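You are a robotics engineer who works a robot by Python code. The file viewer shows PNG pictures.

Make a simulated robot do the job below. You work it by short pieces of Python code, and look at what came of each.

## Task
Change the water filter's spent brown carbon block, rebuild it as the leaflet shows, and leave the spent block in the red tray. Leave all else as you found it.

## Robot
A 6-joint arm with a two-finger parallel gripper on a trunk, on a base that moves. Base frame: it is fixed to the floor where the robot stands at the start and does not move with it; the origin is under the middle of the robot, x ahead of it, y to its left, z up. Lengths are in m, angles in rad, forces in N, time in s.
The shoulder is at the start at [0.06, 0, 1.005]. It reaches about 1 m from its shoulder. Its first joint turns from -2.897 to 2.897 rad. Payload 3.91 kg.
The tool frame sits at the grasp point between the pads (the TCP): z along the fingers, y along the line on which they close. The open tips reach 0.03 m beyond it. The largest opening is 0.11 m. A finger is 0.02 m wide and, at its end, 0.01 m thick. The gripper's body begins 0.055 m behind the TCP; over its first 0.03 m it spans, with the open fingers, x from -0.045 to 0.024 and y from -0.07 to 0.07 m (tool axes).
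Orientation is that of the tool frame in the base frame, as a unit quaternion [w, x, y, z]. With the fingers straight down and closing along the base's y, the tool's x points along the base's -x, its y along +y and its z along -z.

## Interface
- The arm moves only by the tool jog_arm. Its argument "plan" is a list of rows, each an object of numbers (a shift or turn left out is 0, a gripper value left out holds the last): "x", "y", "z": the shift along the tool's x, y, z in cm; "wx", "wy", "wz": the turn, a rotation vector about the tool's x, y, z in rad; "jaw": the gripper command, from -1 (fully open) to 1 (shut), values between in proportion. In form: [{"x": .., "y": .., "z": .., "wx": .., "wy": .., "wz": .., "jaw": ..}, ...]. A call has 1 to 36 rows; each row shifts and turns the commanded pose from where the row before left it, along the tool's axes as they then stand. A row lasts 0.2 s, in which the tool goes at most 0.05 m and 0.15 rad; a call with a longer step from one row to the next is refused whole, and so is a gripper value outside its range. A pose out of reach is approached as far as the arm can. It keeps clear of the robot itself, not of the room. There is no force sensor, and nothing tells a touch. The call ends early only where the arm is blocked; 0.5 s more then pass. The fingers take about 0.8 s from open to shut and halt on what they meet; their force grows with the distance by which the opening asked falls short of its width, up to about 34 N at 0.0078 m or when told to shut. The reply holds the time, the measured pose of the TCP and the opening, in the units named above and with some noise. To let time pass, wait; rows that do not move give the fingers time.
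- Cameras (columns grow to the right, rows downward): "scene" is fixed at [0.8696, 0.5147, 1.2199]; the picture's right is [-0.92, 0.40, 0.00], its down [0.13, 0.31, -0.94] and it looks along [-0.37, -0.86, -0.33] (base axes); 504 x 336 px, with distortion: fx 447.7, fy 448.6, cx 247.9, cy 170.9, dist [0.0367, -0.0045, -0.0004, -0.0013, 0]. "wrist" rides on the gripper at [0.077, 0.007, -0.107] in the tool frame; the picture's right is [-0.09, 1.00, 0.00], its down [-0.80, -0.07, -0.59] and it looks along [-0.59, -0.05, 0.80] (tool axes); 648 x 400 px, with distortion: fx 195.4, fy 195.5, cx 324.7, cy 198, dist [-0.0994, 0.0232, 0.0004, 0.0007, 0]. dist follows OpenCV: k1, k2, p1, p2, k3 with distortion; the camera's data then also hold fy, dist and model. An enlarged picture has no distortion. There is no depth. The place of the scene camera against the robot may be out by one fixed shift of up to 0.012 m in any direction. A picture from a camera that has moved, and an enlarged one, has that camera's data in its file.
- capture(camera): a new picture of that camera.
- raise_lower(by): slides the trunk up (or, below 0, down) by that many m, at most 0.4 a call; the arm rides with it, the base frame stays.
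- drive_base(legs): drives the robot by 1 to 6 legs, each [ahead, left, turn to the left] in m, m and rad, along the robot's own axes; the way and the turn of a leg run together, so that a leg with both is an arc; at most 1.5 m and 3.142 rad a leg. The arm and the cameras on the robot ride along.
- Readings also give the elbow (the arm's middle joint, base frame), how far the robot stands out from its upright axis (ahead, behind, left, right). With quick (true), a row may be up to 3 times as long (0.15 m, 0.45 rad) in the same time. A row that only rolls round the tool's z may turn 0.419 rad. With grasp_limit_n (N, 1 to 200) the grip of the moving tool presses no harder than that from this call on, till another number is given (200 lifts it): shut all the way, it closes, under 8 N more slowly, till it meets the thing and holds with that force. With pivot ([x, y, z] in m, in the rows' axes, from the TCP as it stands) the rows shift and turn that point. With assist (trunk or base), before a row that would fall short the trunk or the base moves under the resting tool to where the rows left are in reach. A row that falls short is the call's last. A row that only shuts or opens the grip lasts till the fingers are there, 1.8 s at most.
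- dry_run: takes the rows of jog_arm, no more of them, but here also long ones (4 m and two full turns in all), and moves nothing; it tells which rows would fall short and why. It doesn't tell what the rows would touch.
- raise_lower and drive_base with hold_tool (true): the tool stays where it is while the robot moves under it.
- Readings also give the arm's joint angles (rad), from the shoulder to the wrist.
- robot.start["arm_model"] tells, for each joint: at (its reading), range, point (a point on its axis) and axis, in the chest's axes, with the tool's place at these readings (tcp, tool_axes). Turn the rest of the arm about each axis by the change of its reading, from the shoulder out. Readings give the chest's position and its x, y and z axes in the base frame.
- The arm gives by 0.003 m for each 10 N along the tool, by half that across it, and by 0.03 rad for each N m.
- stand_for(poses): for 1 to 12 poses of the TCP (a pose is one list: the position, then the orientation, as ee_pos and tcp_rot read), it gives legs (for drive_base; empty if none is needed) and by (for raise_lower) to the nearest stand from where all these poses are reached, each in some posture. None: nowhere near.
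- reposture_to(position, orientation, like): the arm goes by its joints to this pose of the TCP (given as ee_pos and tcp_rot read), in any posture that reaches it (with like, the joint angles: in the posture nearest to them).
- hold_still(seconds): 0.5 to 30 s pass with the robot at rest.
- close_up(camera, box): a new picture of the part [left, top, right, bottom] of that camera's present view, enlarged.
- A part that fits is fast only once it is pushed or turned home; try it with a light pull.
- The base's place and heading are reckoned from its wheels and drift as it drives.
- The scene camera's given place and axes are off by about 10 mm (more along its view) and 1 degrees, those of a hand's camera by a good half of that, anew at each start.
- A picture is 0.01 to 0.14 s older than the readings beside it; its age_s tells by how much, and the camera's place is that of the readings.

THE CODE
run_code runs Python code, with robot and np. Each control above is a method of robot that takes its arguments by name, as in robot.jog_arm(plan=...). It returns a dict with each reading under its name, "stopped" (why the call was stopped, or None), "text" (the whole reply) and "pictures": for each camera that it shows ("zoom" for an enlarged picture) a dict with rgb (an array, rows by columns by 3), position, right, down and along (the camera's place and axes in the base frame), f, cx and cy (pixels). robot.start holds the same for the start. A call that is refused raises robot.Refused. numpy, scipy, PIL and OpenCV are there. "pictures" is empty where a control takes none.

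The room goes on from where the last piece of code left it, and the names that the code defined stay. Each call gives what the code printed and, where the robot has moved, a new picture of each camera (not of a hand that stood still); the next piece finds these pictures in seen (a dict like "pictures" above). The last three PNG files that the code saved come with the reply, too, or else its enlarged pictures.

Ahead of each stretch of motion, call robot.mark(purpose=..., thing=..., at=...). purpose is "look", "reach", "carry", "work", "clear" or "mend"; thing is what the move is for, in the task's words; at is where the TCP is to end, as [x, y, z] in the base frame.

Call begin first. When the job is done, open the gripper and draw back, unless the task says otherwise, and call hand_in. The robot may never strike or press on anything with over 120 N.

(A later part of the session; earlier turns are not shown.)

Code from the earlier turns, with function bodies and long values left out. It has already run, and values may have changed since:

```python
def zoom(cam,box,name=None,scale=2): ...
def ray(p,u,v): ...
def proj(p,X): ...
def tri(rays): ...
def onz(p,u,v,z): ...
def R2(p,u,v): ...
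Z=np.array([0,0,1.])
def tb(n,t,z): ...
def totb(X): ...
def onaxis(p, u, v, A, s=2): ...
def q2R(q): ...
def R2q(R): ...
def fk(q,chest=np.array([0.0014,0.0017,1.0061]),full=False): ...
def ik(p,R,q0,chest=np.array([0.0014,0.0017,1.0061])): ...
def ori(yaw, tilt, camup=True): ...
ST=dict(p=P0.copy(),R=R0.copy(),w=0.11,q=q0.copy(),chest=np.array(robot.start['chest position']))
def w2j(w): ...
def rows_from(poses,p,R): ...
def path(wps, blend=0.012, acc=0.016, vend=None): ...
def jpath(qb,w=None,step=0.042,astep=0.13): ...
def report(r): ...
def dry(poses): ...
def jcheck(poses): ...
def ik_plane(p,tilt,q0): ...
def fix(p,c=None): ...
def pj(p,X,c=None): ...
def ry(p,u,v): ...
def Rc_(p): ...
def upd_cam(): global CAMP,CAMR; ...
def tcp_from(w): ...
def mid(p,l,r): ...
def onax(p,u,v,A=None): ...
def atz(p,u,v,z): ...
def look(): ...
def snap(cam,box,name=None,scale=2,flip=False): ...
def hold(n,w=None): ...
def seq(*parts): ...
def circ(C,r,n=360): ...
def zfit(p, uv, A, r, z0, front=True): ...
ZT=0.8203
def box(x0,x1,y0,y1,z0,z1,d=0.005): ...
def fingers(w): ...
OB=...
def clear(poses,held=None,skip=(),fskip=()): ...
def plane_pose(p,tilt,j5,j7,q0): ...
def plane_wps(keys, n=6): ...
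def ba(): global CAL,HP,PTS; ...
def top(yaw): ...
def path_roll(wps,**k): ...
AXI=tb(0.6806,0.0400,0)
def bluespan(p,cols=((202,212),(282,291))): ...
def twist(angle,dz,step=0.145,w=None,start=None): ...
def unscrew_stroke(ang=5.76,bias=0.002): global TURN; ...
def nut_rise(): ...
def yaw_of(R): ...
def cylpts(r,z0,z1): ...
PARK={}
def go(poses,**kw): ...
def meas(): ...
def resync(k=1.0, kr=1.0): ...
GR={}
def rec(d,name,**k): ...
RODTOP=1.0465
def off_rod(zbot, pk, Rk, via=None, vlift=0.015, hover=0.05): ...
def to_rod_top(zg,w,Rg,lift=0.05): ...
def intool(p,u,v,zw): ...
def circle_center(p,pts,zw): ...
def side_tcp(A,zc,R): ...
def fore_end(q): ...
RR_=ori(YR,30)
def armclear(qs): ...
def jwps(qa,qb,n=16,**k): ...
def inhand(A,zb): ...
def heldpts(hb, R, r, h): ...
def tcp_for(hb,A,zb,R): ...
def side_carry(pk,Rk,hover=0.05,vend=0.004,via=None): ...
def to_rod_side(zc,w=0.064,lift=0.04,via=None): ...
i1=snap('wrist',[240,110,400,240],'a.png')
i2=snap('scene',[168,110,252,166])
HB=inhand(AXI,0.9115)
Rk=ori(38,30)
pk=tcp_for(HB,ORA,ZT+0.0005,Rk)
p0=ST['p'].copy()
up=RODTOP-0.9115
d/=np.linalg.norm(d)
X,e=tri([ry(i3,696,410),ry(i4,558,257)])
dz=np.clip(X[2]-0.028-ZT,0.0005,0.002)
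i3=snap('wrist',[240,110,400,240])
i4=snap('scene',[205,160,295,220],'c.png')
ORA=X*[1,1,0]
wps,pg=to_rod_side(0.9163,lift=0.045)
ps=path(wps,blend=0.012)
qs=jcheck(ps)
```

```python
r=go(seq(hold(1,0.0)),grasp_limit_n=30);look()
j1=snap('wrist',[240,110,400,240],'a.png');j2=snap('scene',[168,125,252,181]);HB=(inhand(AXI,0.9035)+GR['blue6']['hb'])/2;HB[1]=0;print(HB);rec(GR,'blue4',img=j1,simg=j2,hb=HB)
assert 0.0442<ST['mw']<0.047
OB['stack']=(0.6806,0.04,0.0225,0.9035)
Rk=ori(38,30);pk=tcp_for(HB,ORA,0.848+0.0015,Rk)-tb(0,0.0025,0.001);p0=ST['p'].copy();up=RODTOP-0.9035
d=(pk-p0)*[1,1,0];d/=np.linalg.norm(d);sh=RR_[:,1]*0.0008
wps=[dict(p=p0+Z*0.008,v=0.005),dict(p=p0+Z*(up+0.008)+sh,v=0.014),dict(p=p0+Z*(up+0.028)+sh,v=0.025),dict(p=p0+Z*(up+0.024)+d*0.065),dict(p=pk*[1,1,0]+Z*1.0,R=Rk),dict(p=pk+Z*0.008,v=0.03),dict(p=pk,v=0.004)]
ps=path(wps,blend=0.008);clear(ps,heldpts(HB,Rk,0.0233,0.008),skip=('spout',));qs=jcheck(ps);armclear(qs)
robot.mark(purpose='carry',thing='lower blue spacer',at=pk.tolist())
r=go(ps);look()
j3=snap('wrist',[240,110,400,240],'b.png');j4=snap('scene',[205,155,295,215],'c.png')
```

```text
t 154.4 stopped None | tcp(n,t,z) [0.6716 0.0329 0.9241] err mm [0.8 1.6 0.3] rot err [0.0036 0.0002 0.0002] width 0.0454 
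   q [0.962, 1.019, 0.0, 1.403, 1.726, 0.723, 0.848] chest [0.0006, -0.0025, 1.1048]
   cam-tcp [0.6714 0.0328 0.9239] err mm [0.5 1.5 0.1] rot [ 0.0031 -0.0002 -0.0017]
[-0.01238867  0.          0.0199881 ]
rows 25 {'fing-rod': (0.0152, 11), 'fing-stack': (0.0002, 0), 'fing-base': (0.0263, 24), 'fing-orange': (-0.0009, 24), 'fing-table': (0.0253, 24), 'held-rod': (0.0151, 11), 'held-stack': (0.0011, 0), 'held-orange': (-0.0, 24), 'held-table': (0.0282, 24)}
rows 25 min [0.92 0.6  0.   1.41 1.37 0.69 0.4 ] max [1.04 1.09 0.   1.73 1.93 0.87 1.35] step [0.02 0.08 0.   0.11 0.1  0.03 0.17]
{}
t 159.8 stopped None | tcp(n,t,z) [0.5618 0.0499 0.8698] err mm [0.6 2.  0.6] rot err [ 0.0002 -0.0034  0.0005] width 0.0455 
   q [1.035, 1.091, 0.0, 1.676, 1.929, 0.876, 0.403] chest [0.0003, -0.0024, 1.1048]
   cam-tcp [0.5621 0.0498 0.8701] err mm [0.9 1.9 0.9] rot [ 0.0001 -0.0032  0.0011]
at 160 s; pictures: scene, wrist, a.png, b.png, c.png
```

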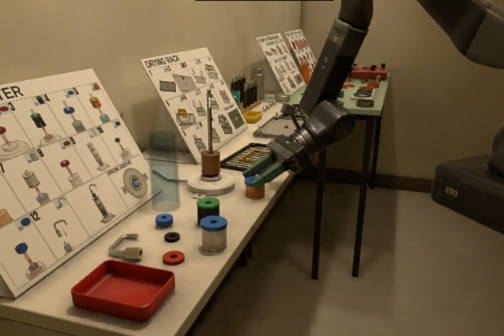

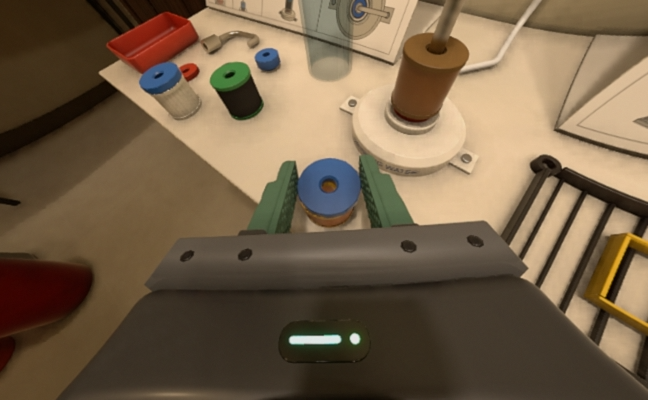

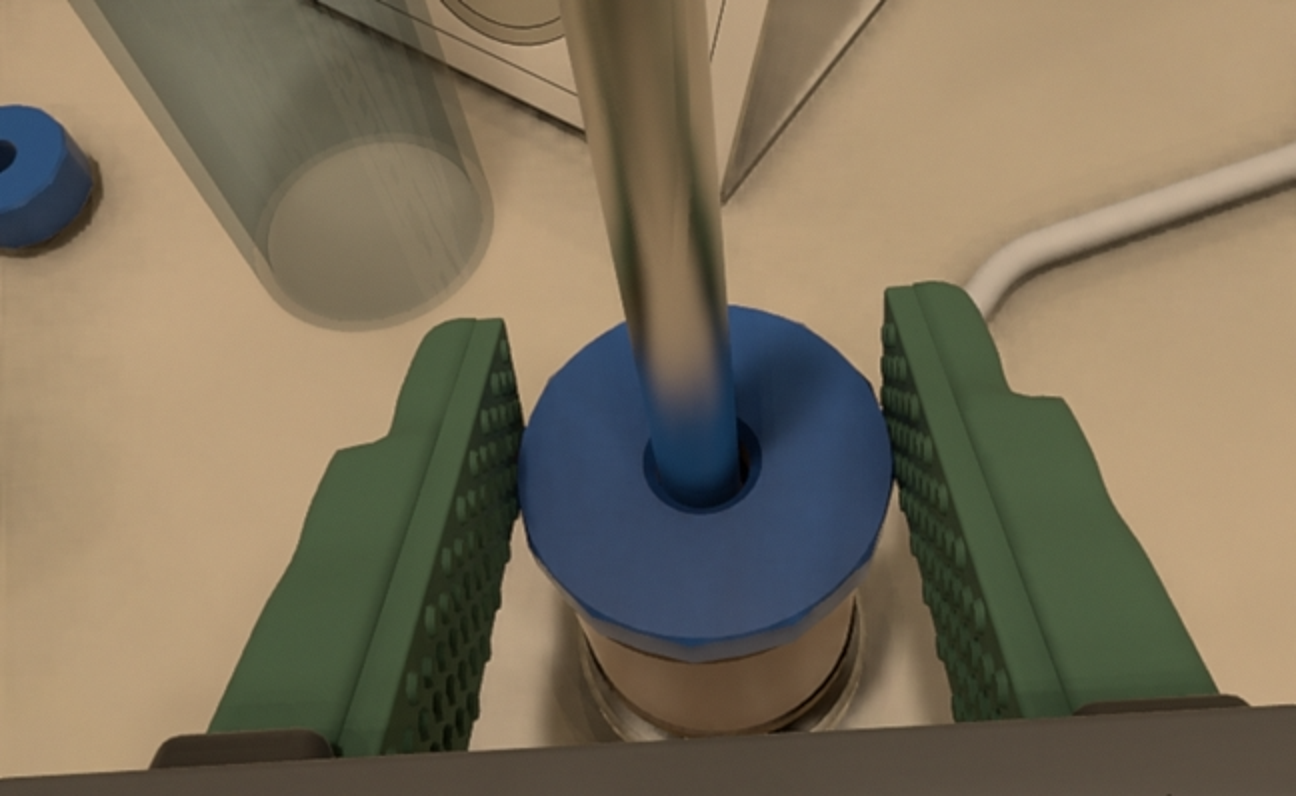

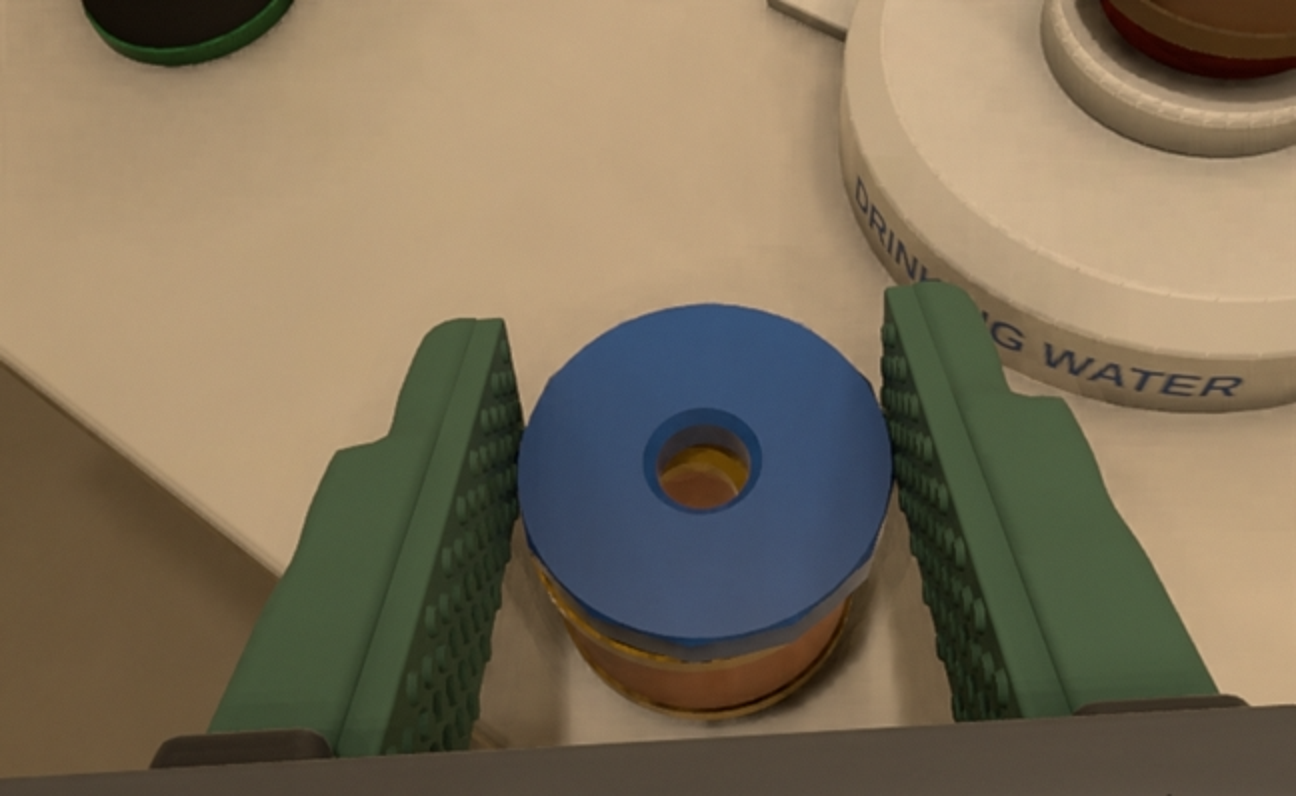

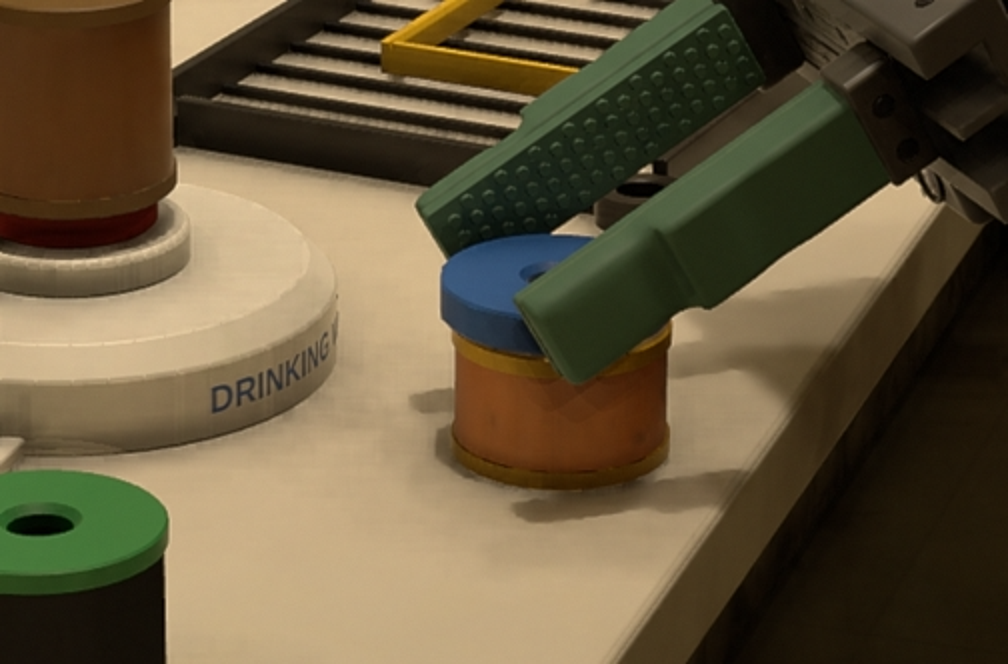

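```python
r=go(seq([(ST['p']-Z*0.0009-ST['R'][:,1]*0.0008,None,None)],hold(1),hold(1,0.064)));look()
j3=snap('wrist',[240,110,400,240]);j4=snap('scene',[205,155,295,215],'c.png');rec(PARK,'blue4',img=j3,simg=j4)
OB['orange']=OB['orange'][:2]+(0.0235,0.8565)
wps,pg=to_rod_side(0.887,lift=0.035)
for k in wps[1:]:k['p']=k['p']+RR_[:,1]*0.0011
ps=path(wps,blend=0.012);clear(ps,skip=('spout',));qs=jcheck(ps);armclear(qs)
robot.mark(purpose='reach',thing='spent brown carbon block',at=pg.tolist())
r=go(ps);look()
l1=snap('wrist',[240,110,400,240],'a.png');l2=snap('scene',[168,135,252,191],'b.png')
```

```text
t 160.6 stopped None | tcp(n,t,z) [0.5607 0.0505 0.8677] err mm [-0.1  2.  -0.6] rot err [ 0.0016 -0.0023  0.0015] width 0.0643 
   q [1.037, 1.094, 0.0, 1.677, 1.932, 0.878, 0.398] chest [0.0004, -0.0024, 1.1047]
   cam-tcp [0.5588 0.0503 0.8678] err mm [-2.   1.8 -0.5] rot [-0.0003 -0.0016 -0.0008]
rows 11 {'fing-rod': (0.0257, 10), 'fing-stack': (0.0084, 8), 'fing-base': (0.0236, 0), 'fing-orange': (0.0073, 0), 'fing-table': (0.0275, 0)}
rows 11 min [0.97 0.94 0.   1.39 1.7  0.73 0.42] max [1.09 1.08 0.   1.71 1.92 0.87 0.77] step [0.03 0.06 0.   0.07 0.08 0.02 0.12]
{}
t 163.1 stopped None | tcp(n,t,z) [0.6738 0.0328 0.8944] err mm [ 3.2  1.1 -0.1] rot err [0.002  0.0002 0.0065] width 0.0643 
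   q [0.965, 1.086, 0.0, 1.381, 1.765, 0.737, 0.787] chest [0.0008, -0.0026, 1.1047]
   cam-tcp [0.6738 0.033  0.8944] err mm [ 3.2  1.3 -0.1] rot [0.0025 0.0002 0.0056]
at 163 s; pictures: scene, wrist, c.png, a.png, b.png
```

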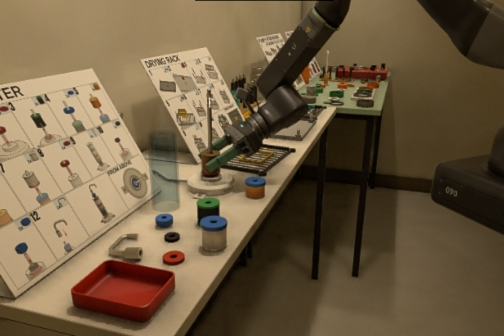

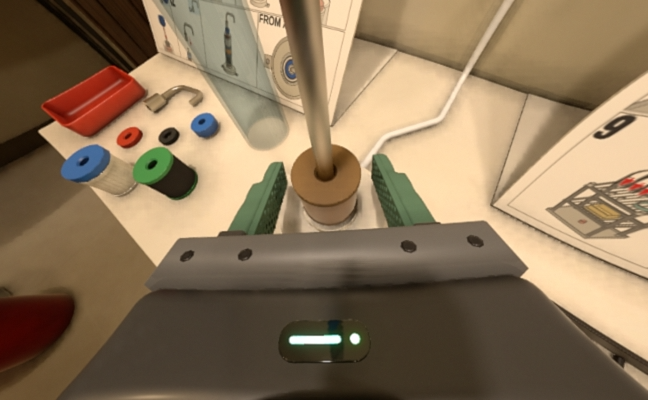

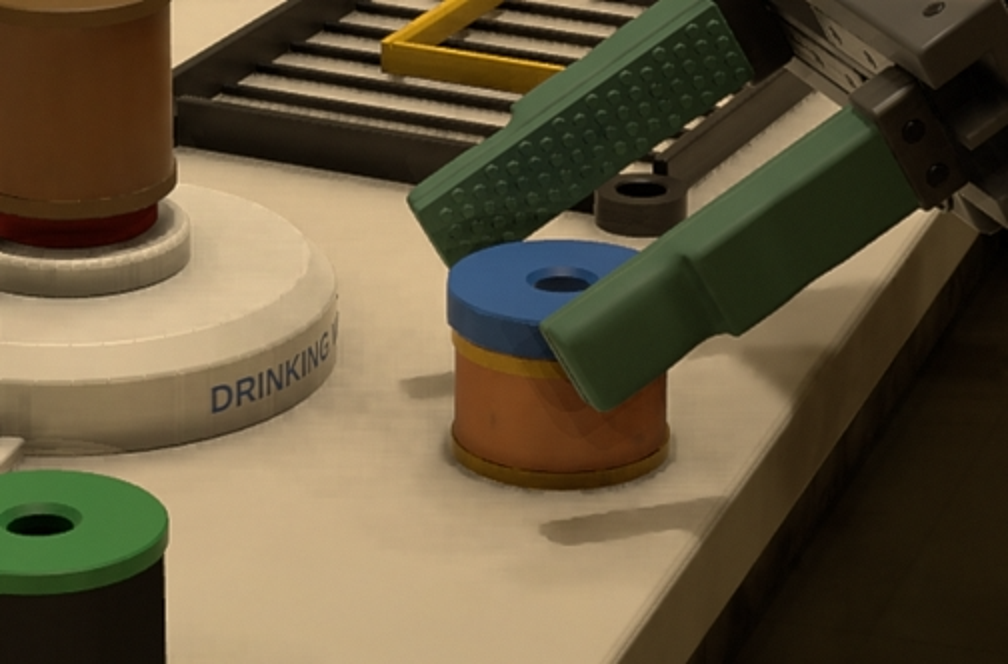

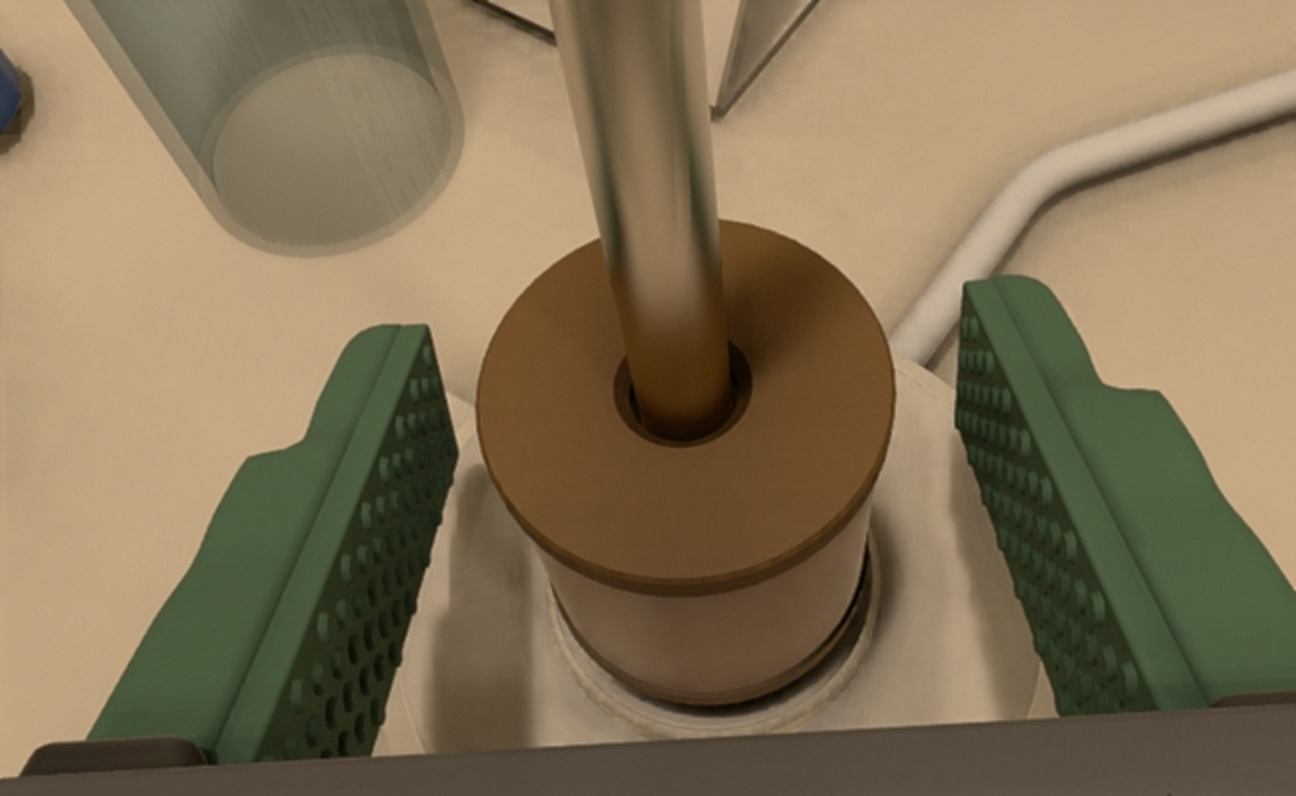

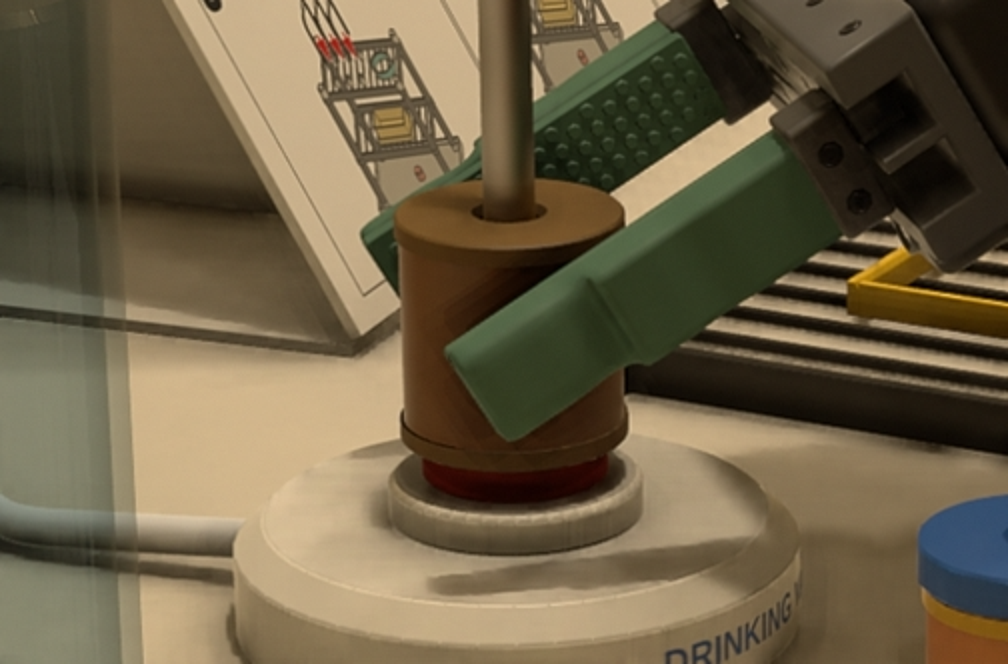

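```python
r=go(seq([(ST['p']-RR_[:,1]*0.0011,None,0.06)],hold(1,0.0)),grasp_limit_n=25);look()
l1=snap('wrist',[240,110,400,240],'a.png');l2=snap('scene',[168,135,252,191]);HB=inhand(AXI,0.859);print(HB);rec(GR,'brown',img=l1,simg=l2,hb=HB)
l3=snap('scene',[60,250,189,336],'b.png');l4=snap('wrist',[30,55,170,145],'c.png')
```

```text
t 165.3 stopped None | tcp(n,t,z) [0.6716 0.036  0.8946] err mm [1.6 3.5 0.1] rot err [-0.0022 -0.0008 -0.0027] width 0.0427 
   q [0.962, 1.082, 0.0, 1.389, 1.785, 0.728, 0.77] chest [0.0006, -0.0026, 1.1047]
   cam-tcp [0.6713 0.0357 0.8949] err mm [1.4 3.2 0.4] rot [-0.0019 -0.0024 -0.0021]
[-0.02604422  0.00176262  0.02641615]
at 165 s; pictures: scene, wrist, a.png, b.png, c.png
```

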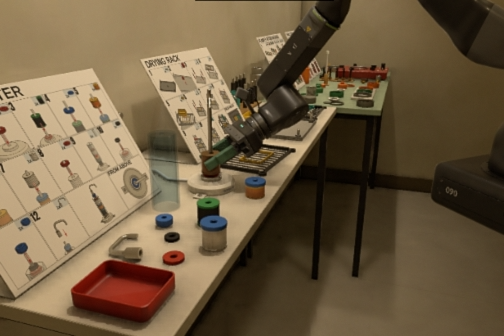

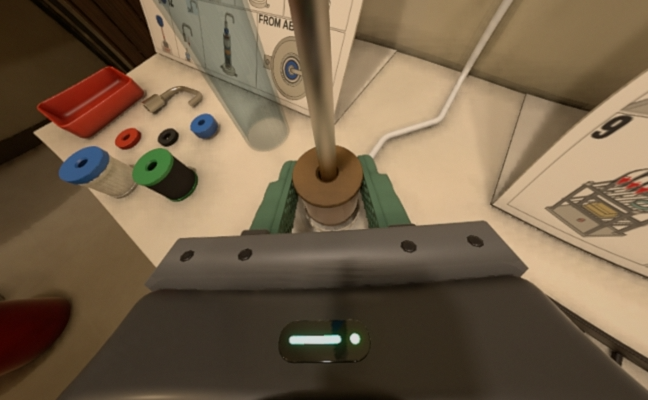

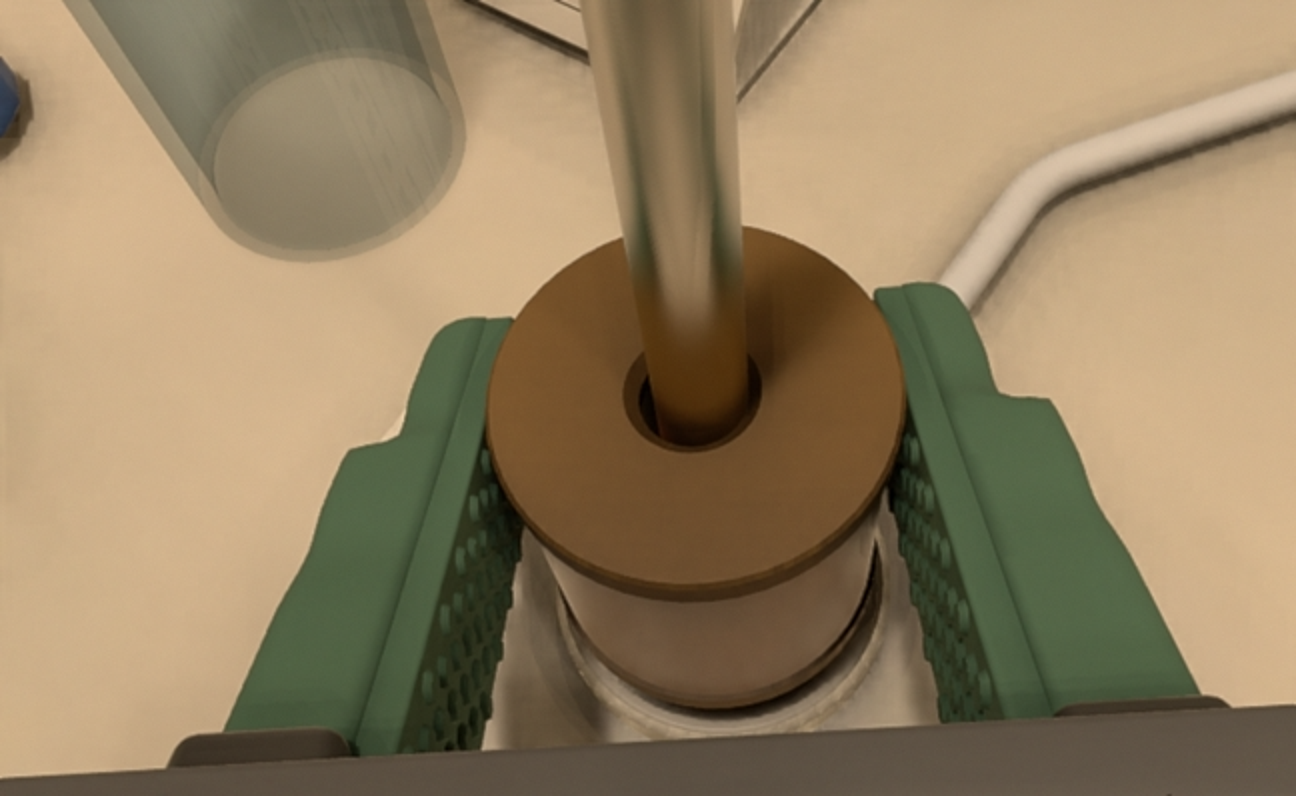

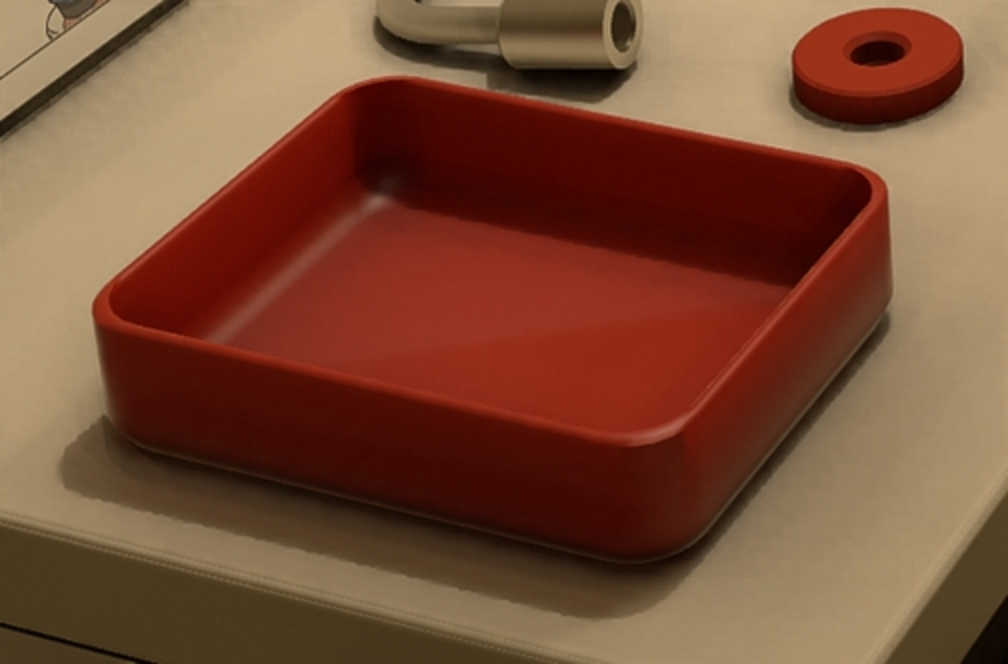

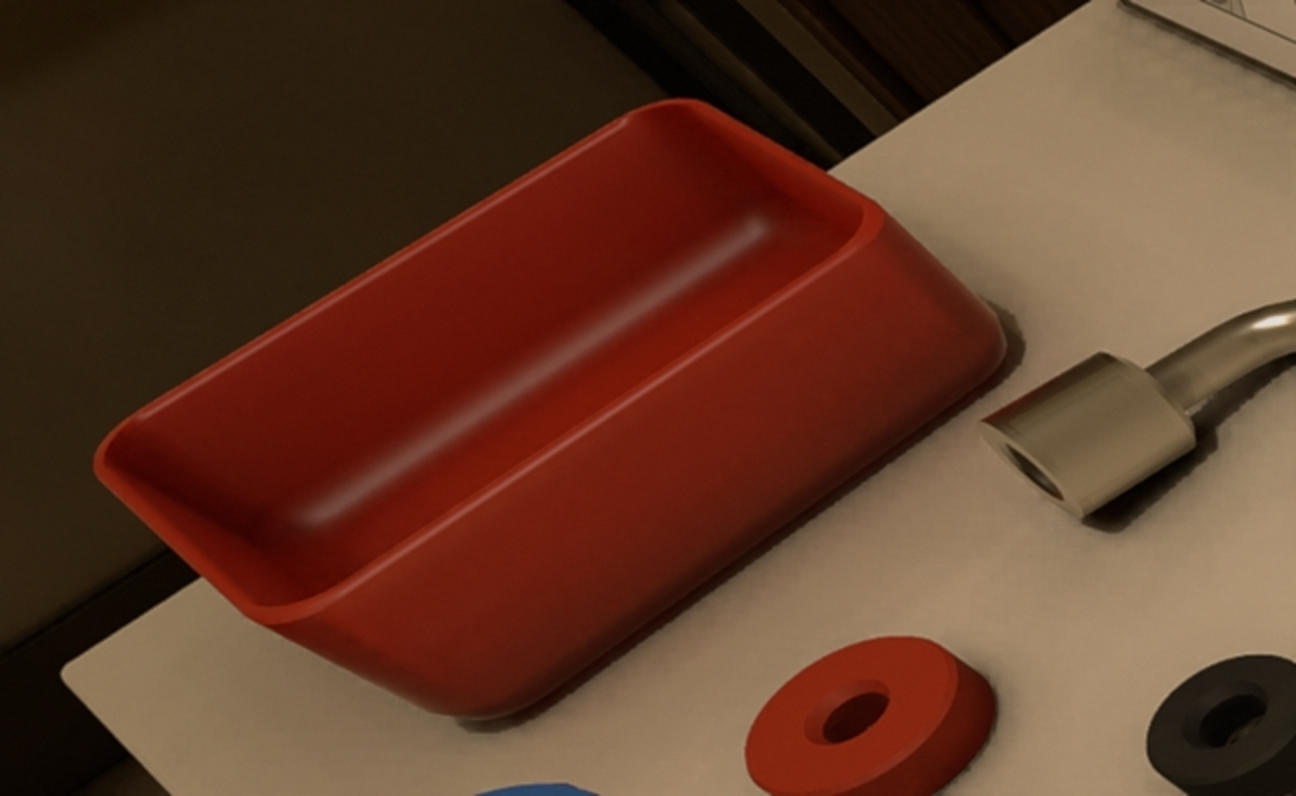

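```python
cs=[]
for a,b in [((375,79),(880,208)),((877,176),(272,620)),((650,443),(98,462)),((96,310),(680,100))]:
    X,e=tri([ry(l3,*a),ry(l4,*b)]);cs.append(X);print(totb(X).round(4),np.round(e,4))
TR=np.mean(cs,0);print(totb(TR))
HB[1]=0
OB['stack']=(0.6806,0.04,0.018,0.859)
Rk=ori(65,30);TRp=TR*[1,1,0]-tb(0.004,0.003,0);pk=tcp_for(HB,TRp,ZT+0.003+0.003,Rk);p0=ST['p'].copy();up=RODTOP-0.859
sh=RR_[:,1]*0.0012
wps=[dict(p=p0+Z*0.008+sh,v=0.005),dict(p=p0+Z*(up+0.008)+sh*1.3,v=0.016),dict(p=p0+Z*(up+0.028)+sh,v=0.025),dict(p=tb(0.625,0.14,p0[2]+up+0.025),R=ori(43,30)),dict(p=tb(0.615,0.40,1.02),R=Rk),dict(p=pk+Z*0.07),dict(p=pk+Z*0.008,v=0.025),dict(p=pk,v=0.004)]
ps=path(wps,blend=0.008);clear(ps,heldpts(HB,Rk,0.022,0.045),skip=('spout',));qs=jcheck(ps);armclear(qs)
```

```text
[0.6966 0.4301 0.8486] [0.0011 0.0011]
[0.583  0.434  0.8489] [0.0021 0.0021]
[0.5842 0.5169 0.8474] [0.0025 0.0025]
[0.6988 0.5119 0.8475] [0. 0.]
[0.64064805 0.47322231 0.84811406]
rows 33 {'body-red': (0.0241, 32), 'body-pleat': (0.0255, 32), 'body-tray': (0.0155, 32), 'fing-rod': (0.0146, 10), 'fing-stack': (0.0141, 0), 'fing-base': (0.0293, 0), 'fing-table': (0.0181, 32), 'fing-tray': (-0.0076, 32), 'held-rod': (0.0133, 13), 'held-stack': (0.0015, 0), 'held-base': (0.0172, 0), 'held-table': (0.006, 32), 'held-tray': (-0.0197, 32)}
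rows 33 min [0.25 0.59 0.   1.09 1.31 0.56 0.78] max [0.97 1.24 0.   1.52 1.77 0.73 1.43] step [0.06 0.08 0.   0.06 0.05 0.02 0.06]
{'wc-pleat': 0.036}
at 165 s; pictures: none, as the robot has not moved
```

```python
robot.mark(purpose='carry',thing='spent brown carbon block',at=pk.tolist())
r=go(ps);look()
l5=snap('wrist',[220,100,430,240],'a.png');l6=snap('scene',[60,235,189,321],'b.png');l7=snap('scene',[168,135,252,191],'c.png')
```

```text
t 172.3 stopped None | tcp(n,t,z) [0.6354 0.4637 0.8627] err mm [2.9 2.4 0.6] rot err [ 0.0001 -0.0073 -0.0009] width 0.0427 
   q [0.265, 1.234, 0.0, 1.082, 1.747, 0.581, 0.976] chest [0.0018, -0.0012, 1.1053]
   cam-tcp [0.6344 0.4654 0.8627] err mm [1.9 4.1 0.7] rot [ 0.0004 -0.0065 -0.0027]
at 172 s; pictures: scene, wrist, a.png, b.png, c.png
```

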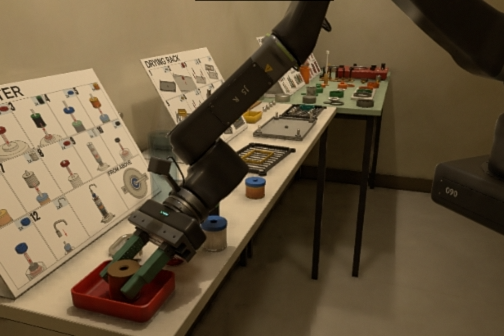

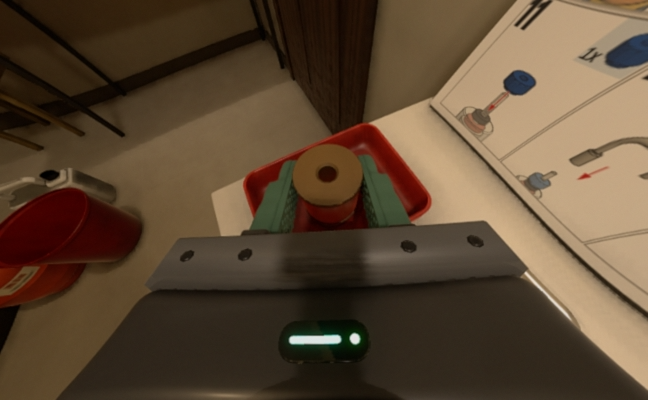

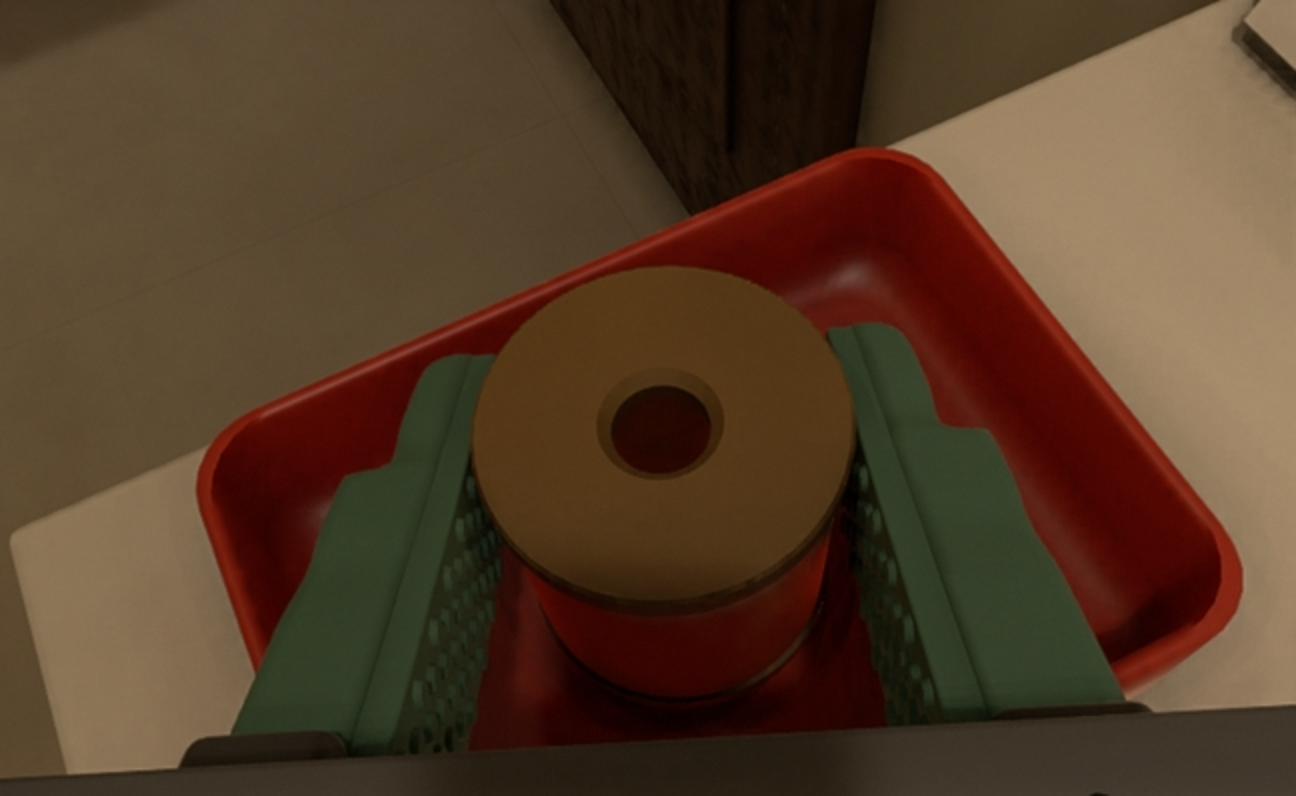

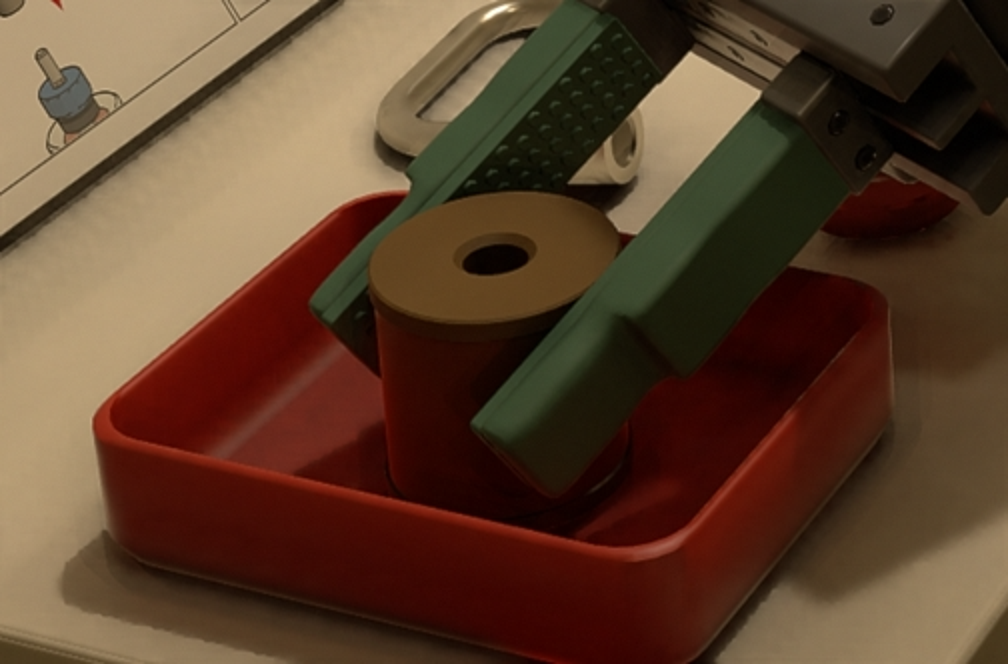

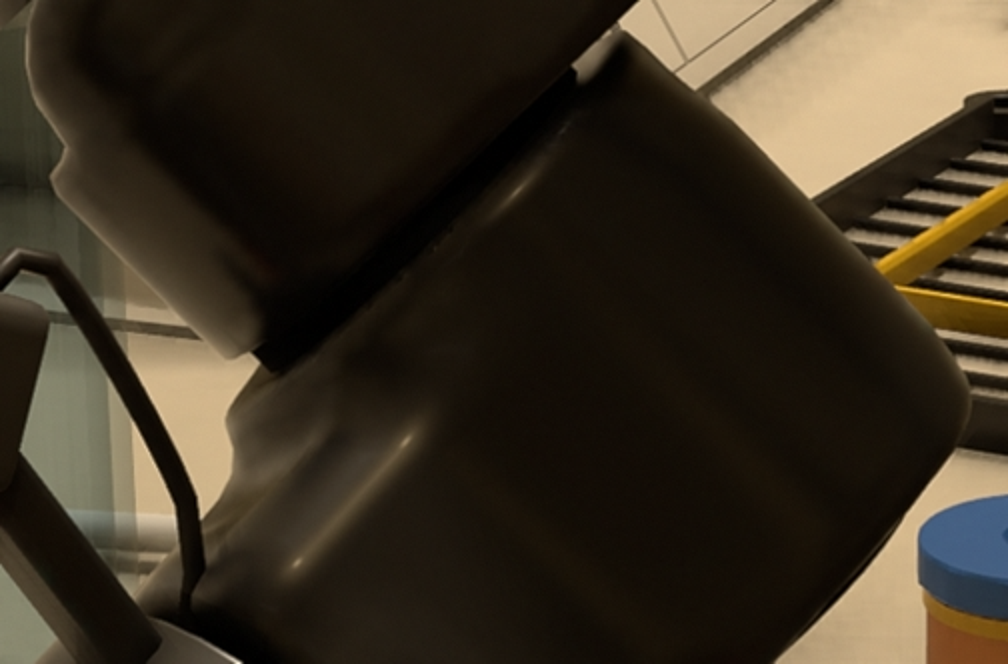

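```python
r=go(seq(path([dict(p=ST['p']-Z*0.0037,v=0.003)]),hold(1),hold(1,0.06)));look()
l6=snap('scene',[60,235,189,321],'c.png')
OB['brown']=(0.638,0.473,0.0222,0.869)
GRN=PTS['green']*[1,1,0];Rg=ori(45,30);pg=side_tcp(GRN,ZT+0.028,Rg)-tb(0.001,0.0025,0.0003)
p0=ST['p'].copy()
wps=[dict(p=p0+Z*0.055,v=0.025),dict(p=tb(0.60,0.40,0.965)),dict(p=tb(0.565,0.25,0.965),R=ori(50,30)),dict(p=pg-Rg[:,2]*0.05+Z*0.045,R=Rg,w=0.064),dict(p=pg-Rg[:,2]*0.012+Z*0.004,v=0.02),dict(p=pg,v=0.008)]
ps=path(wps,blend=0.012);clear(ps,skip=('spout',));qs=jcheck(ps);armclear(qs)
```

```text
t 173.6 stopped None | tcp(n,t,z) [0.634  0.4636 0.8585] err mm [1.5 2.3 0.1] rot err [ 0.0025 -0.007  -0.0001] width 0.0595 
   q [0.267, 1.241, 0.0, 1.084, 1.758, 0.585, 0.96] chest [0.0016, -0.0012, 1.1052]
   cam-tcp [0.6339 0.4637 0.8596] err mm [1.5 2.4 1.3] rot [ 0.0011 -0.0062 -0.0026]
rows 18 {'body-red': (0.0234, 0), 'body-pleat': (0.025, 0), 'body-orange': (0.0195, 17), 'body-table': (0.0244, 17), 'body-tray': (0.0155, 0), 'fing-green': (0.0083, 17), 'fing-pleat': (0.0215, 17), 'fing-brown': (0.0077, 0), 'fing-table': (0.0115, 17), 'fing-tray': (-0.0083, 0)}
rows 18 min [0.26 0.87 0.   1.09 1.65 0.57 0.46] max [0.75 1.22 0.   1.68 2.08 0.77 1.08] step [0.07 0.07 0.   0.09 0.08 0.03 0.1 ]
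{'wc-pleat': 0.041}
at 174 s; pictures: scene, wrist, c.png
```

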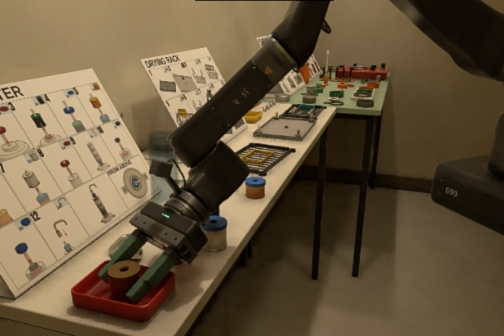

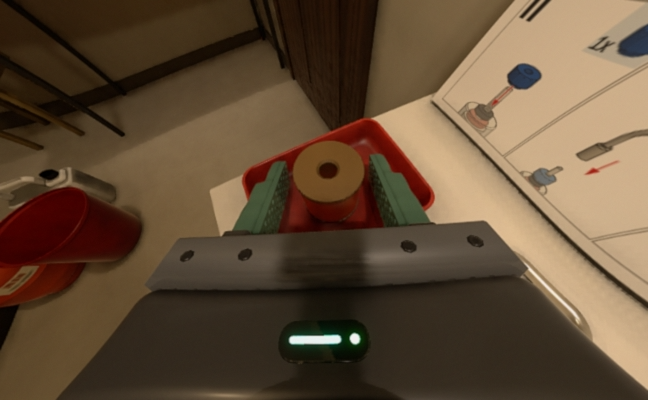

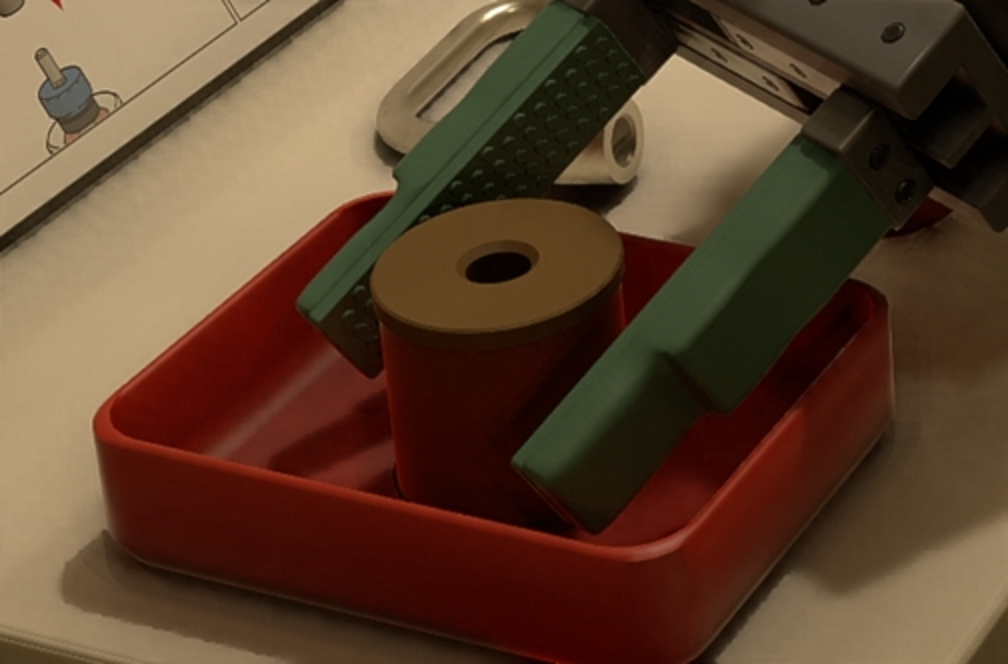

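```python
robot.mark(purpose='reach',thing='fresh carbon block',at=pg.tolist())
r=go(ps);look()
o1=snap('wrist',[240,110,400,240],'a.png');o2=snap('scene',[166,175,256,235],'b.png')
```

```text
t 177.7 stopped None | tcp(n,t,z) [0.6082 0.2075 0.8552] err mm [ 1.8  2.7 -0.3] rot err [ 0.0037 -0.0003 -0.0013] width 0.0637 
   q [0.696, 1.145, 0.0, 1.531, 2.084, 0.757, 0.468] chest [0.0018, -0.0008, 1.104]
   cam-tcp [0.6081 0.2077 0.8549] err mm [ 1.7  2.8 -0.6] rot [ 0.0007 -0.0003  0.0005]
at 178 s; pictures: scene, wrist, a.png, b.png
```

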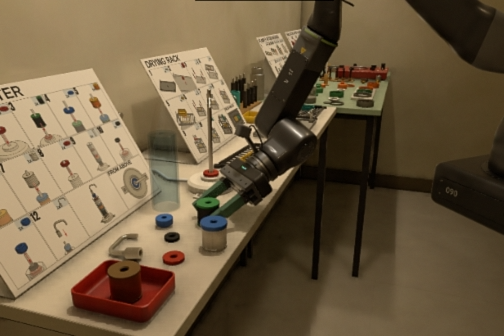

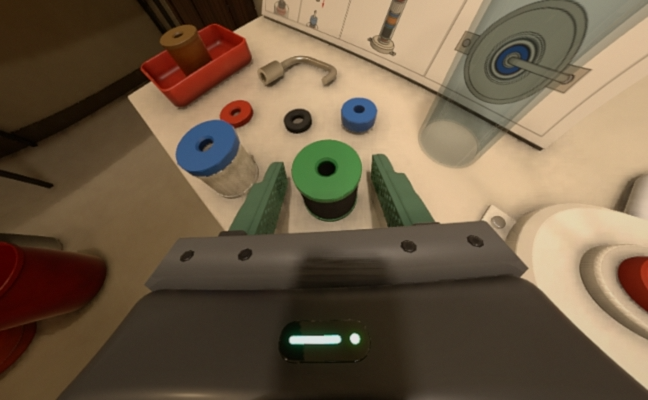

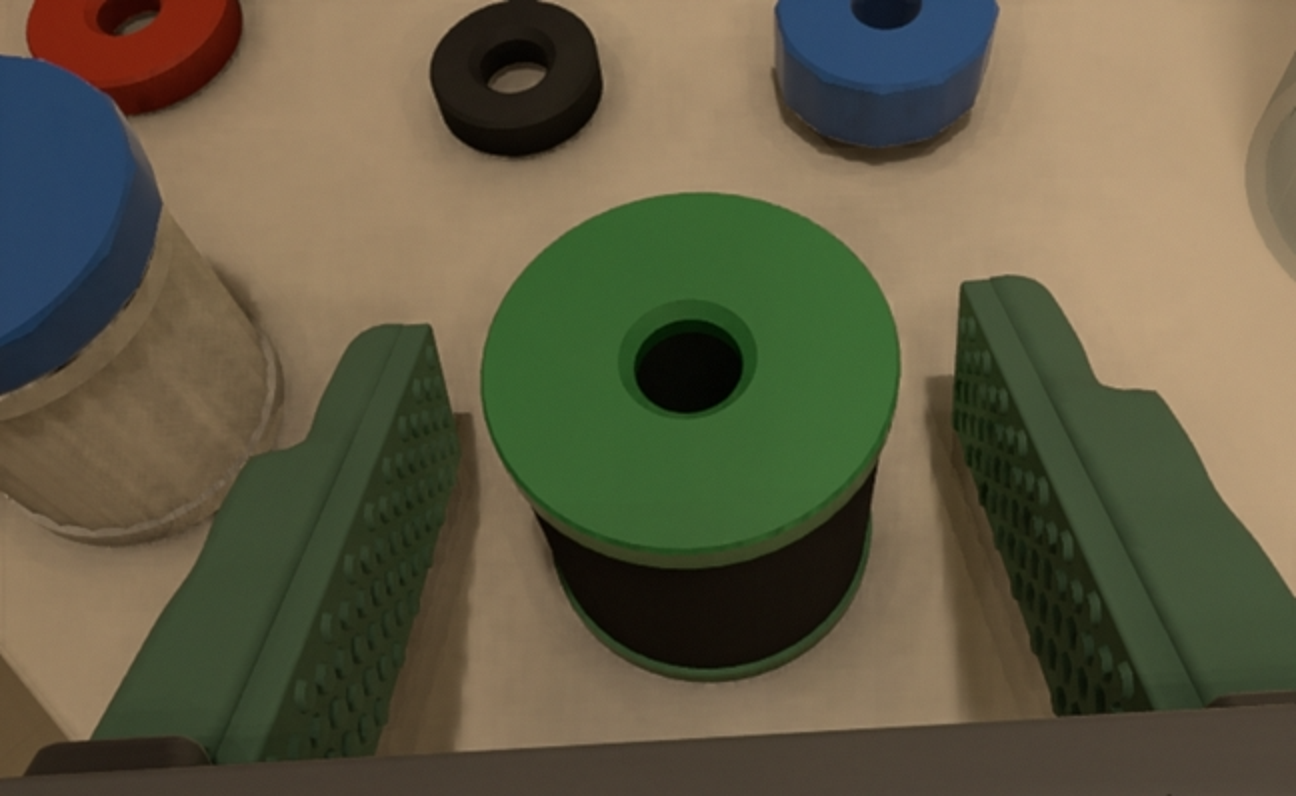

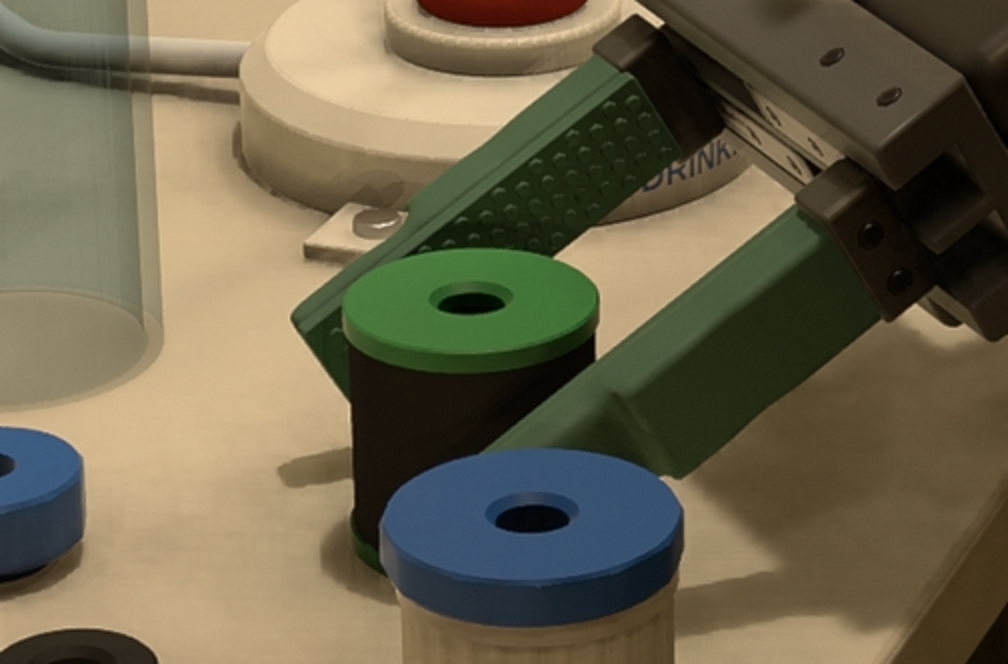

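```python
r=go(seq(hold(1,0.0)),grasp_limit_n=25);look()
o1=snap('wrist',[240,110,400,240],'a.png');HB=inhand(GRN,ZT);print(HB);HB[1]=0
assert 0.041<ST['mw']<0.045
OB.pop('green')
BIAS_TOP=tb(-0.0003,0.002,0.0004)
ph=tcp_for(HB,AXI,RODTOP+0.007,RR_)-BIAS_TOP;p0=ST['p'].copy()
wps=[dict(p=p0+Z*0.006,v=0.006),dict(p=p0+Z*0.06,v=0.03),dict(p=tb(0.60,0.17,1.04),R=ori(42,30)),dict(p=ph+Z*0.022+tb(-0.04,0.06,0),R=ori(37,30)),dict(p=ph+Z*0.022,R=RR_,v=0.025),dict(p=ph,v=0.008)]
ps=path(wps,blend=0.01);clear(ps,heldpts(HB,RR_,0.022,0.045),skip=('spout',));qs=jcheck(ps);armclear(qs)
robot.mark(purpose='carry',thing='fresh carbon block',at=tcp_for(HB,AXI,0.859,RR_).tolist())
r=go(ps);look()
o3=snap('wrist',[240,110,400,240],'b.png');o4=snap('scene',[168,46,252,102],'c.png')
```

```text
t 179.2 stopped None | tcp(n,t,z) [0.608  0.2075 0.8555] err mm [1.5 2.6 0. ] rot err [-0.0015 -0.0028  0.0002] width 0.0428 
   q [0.695, 1.143, 0.0, 1.532, 2.087, 0.756, 0.463] chest [0.0018, -0.0008, 1.104]
   cam-tcp [0.6092 0.2082 0.8552] err mm [ 2.8  3.4 -0.3] rot [-0.0028 -0.0023  0.0001]
[-0.02446018 -0.00057451  0.02775498]
rows 16 {'body-orange': (0.0209, 0), 'body-table': (0.0261, 0), 'fing-rod': (0.0244, 15), 'fing-table': (0.0133, 0), 'held-rod': (0.0163, 15), 'held-table': (0.0019, 0)}
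rows 16 min [0.69 0.58 0.   1.4  1.31 0.61 0.47] max [0.92 1.13 0.   1.62 2.07 0.75 1.43] step [0.04 0.1  0.   0.05 0.11 0.03 0.15]
{}
t 182.8 stopped None | tcp(n,t,z) [0.6723 0.0337 1.0896] err mm [1.  2.5 1.4] rot err [ 0.0009 -0.0019 -0.0017] width 0.0425 
   q [0.909, 0.688, 0.0, 1.401, 1.36, 0.686, 1.367] chest [0.0013, -0.001, 1.104]
   cam-tcp [0.6719 0.0338 1.0882] err mm [0.7 2.6 0. ] rot [ 0.0002 -0.0015 -0.0016]
at 183 s; pictures: scene, wrist, a.png, b.png, c.png
```

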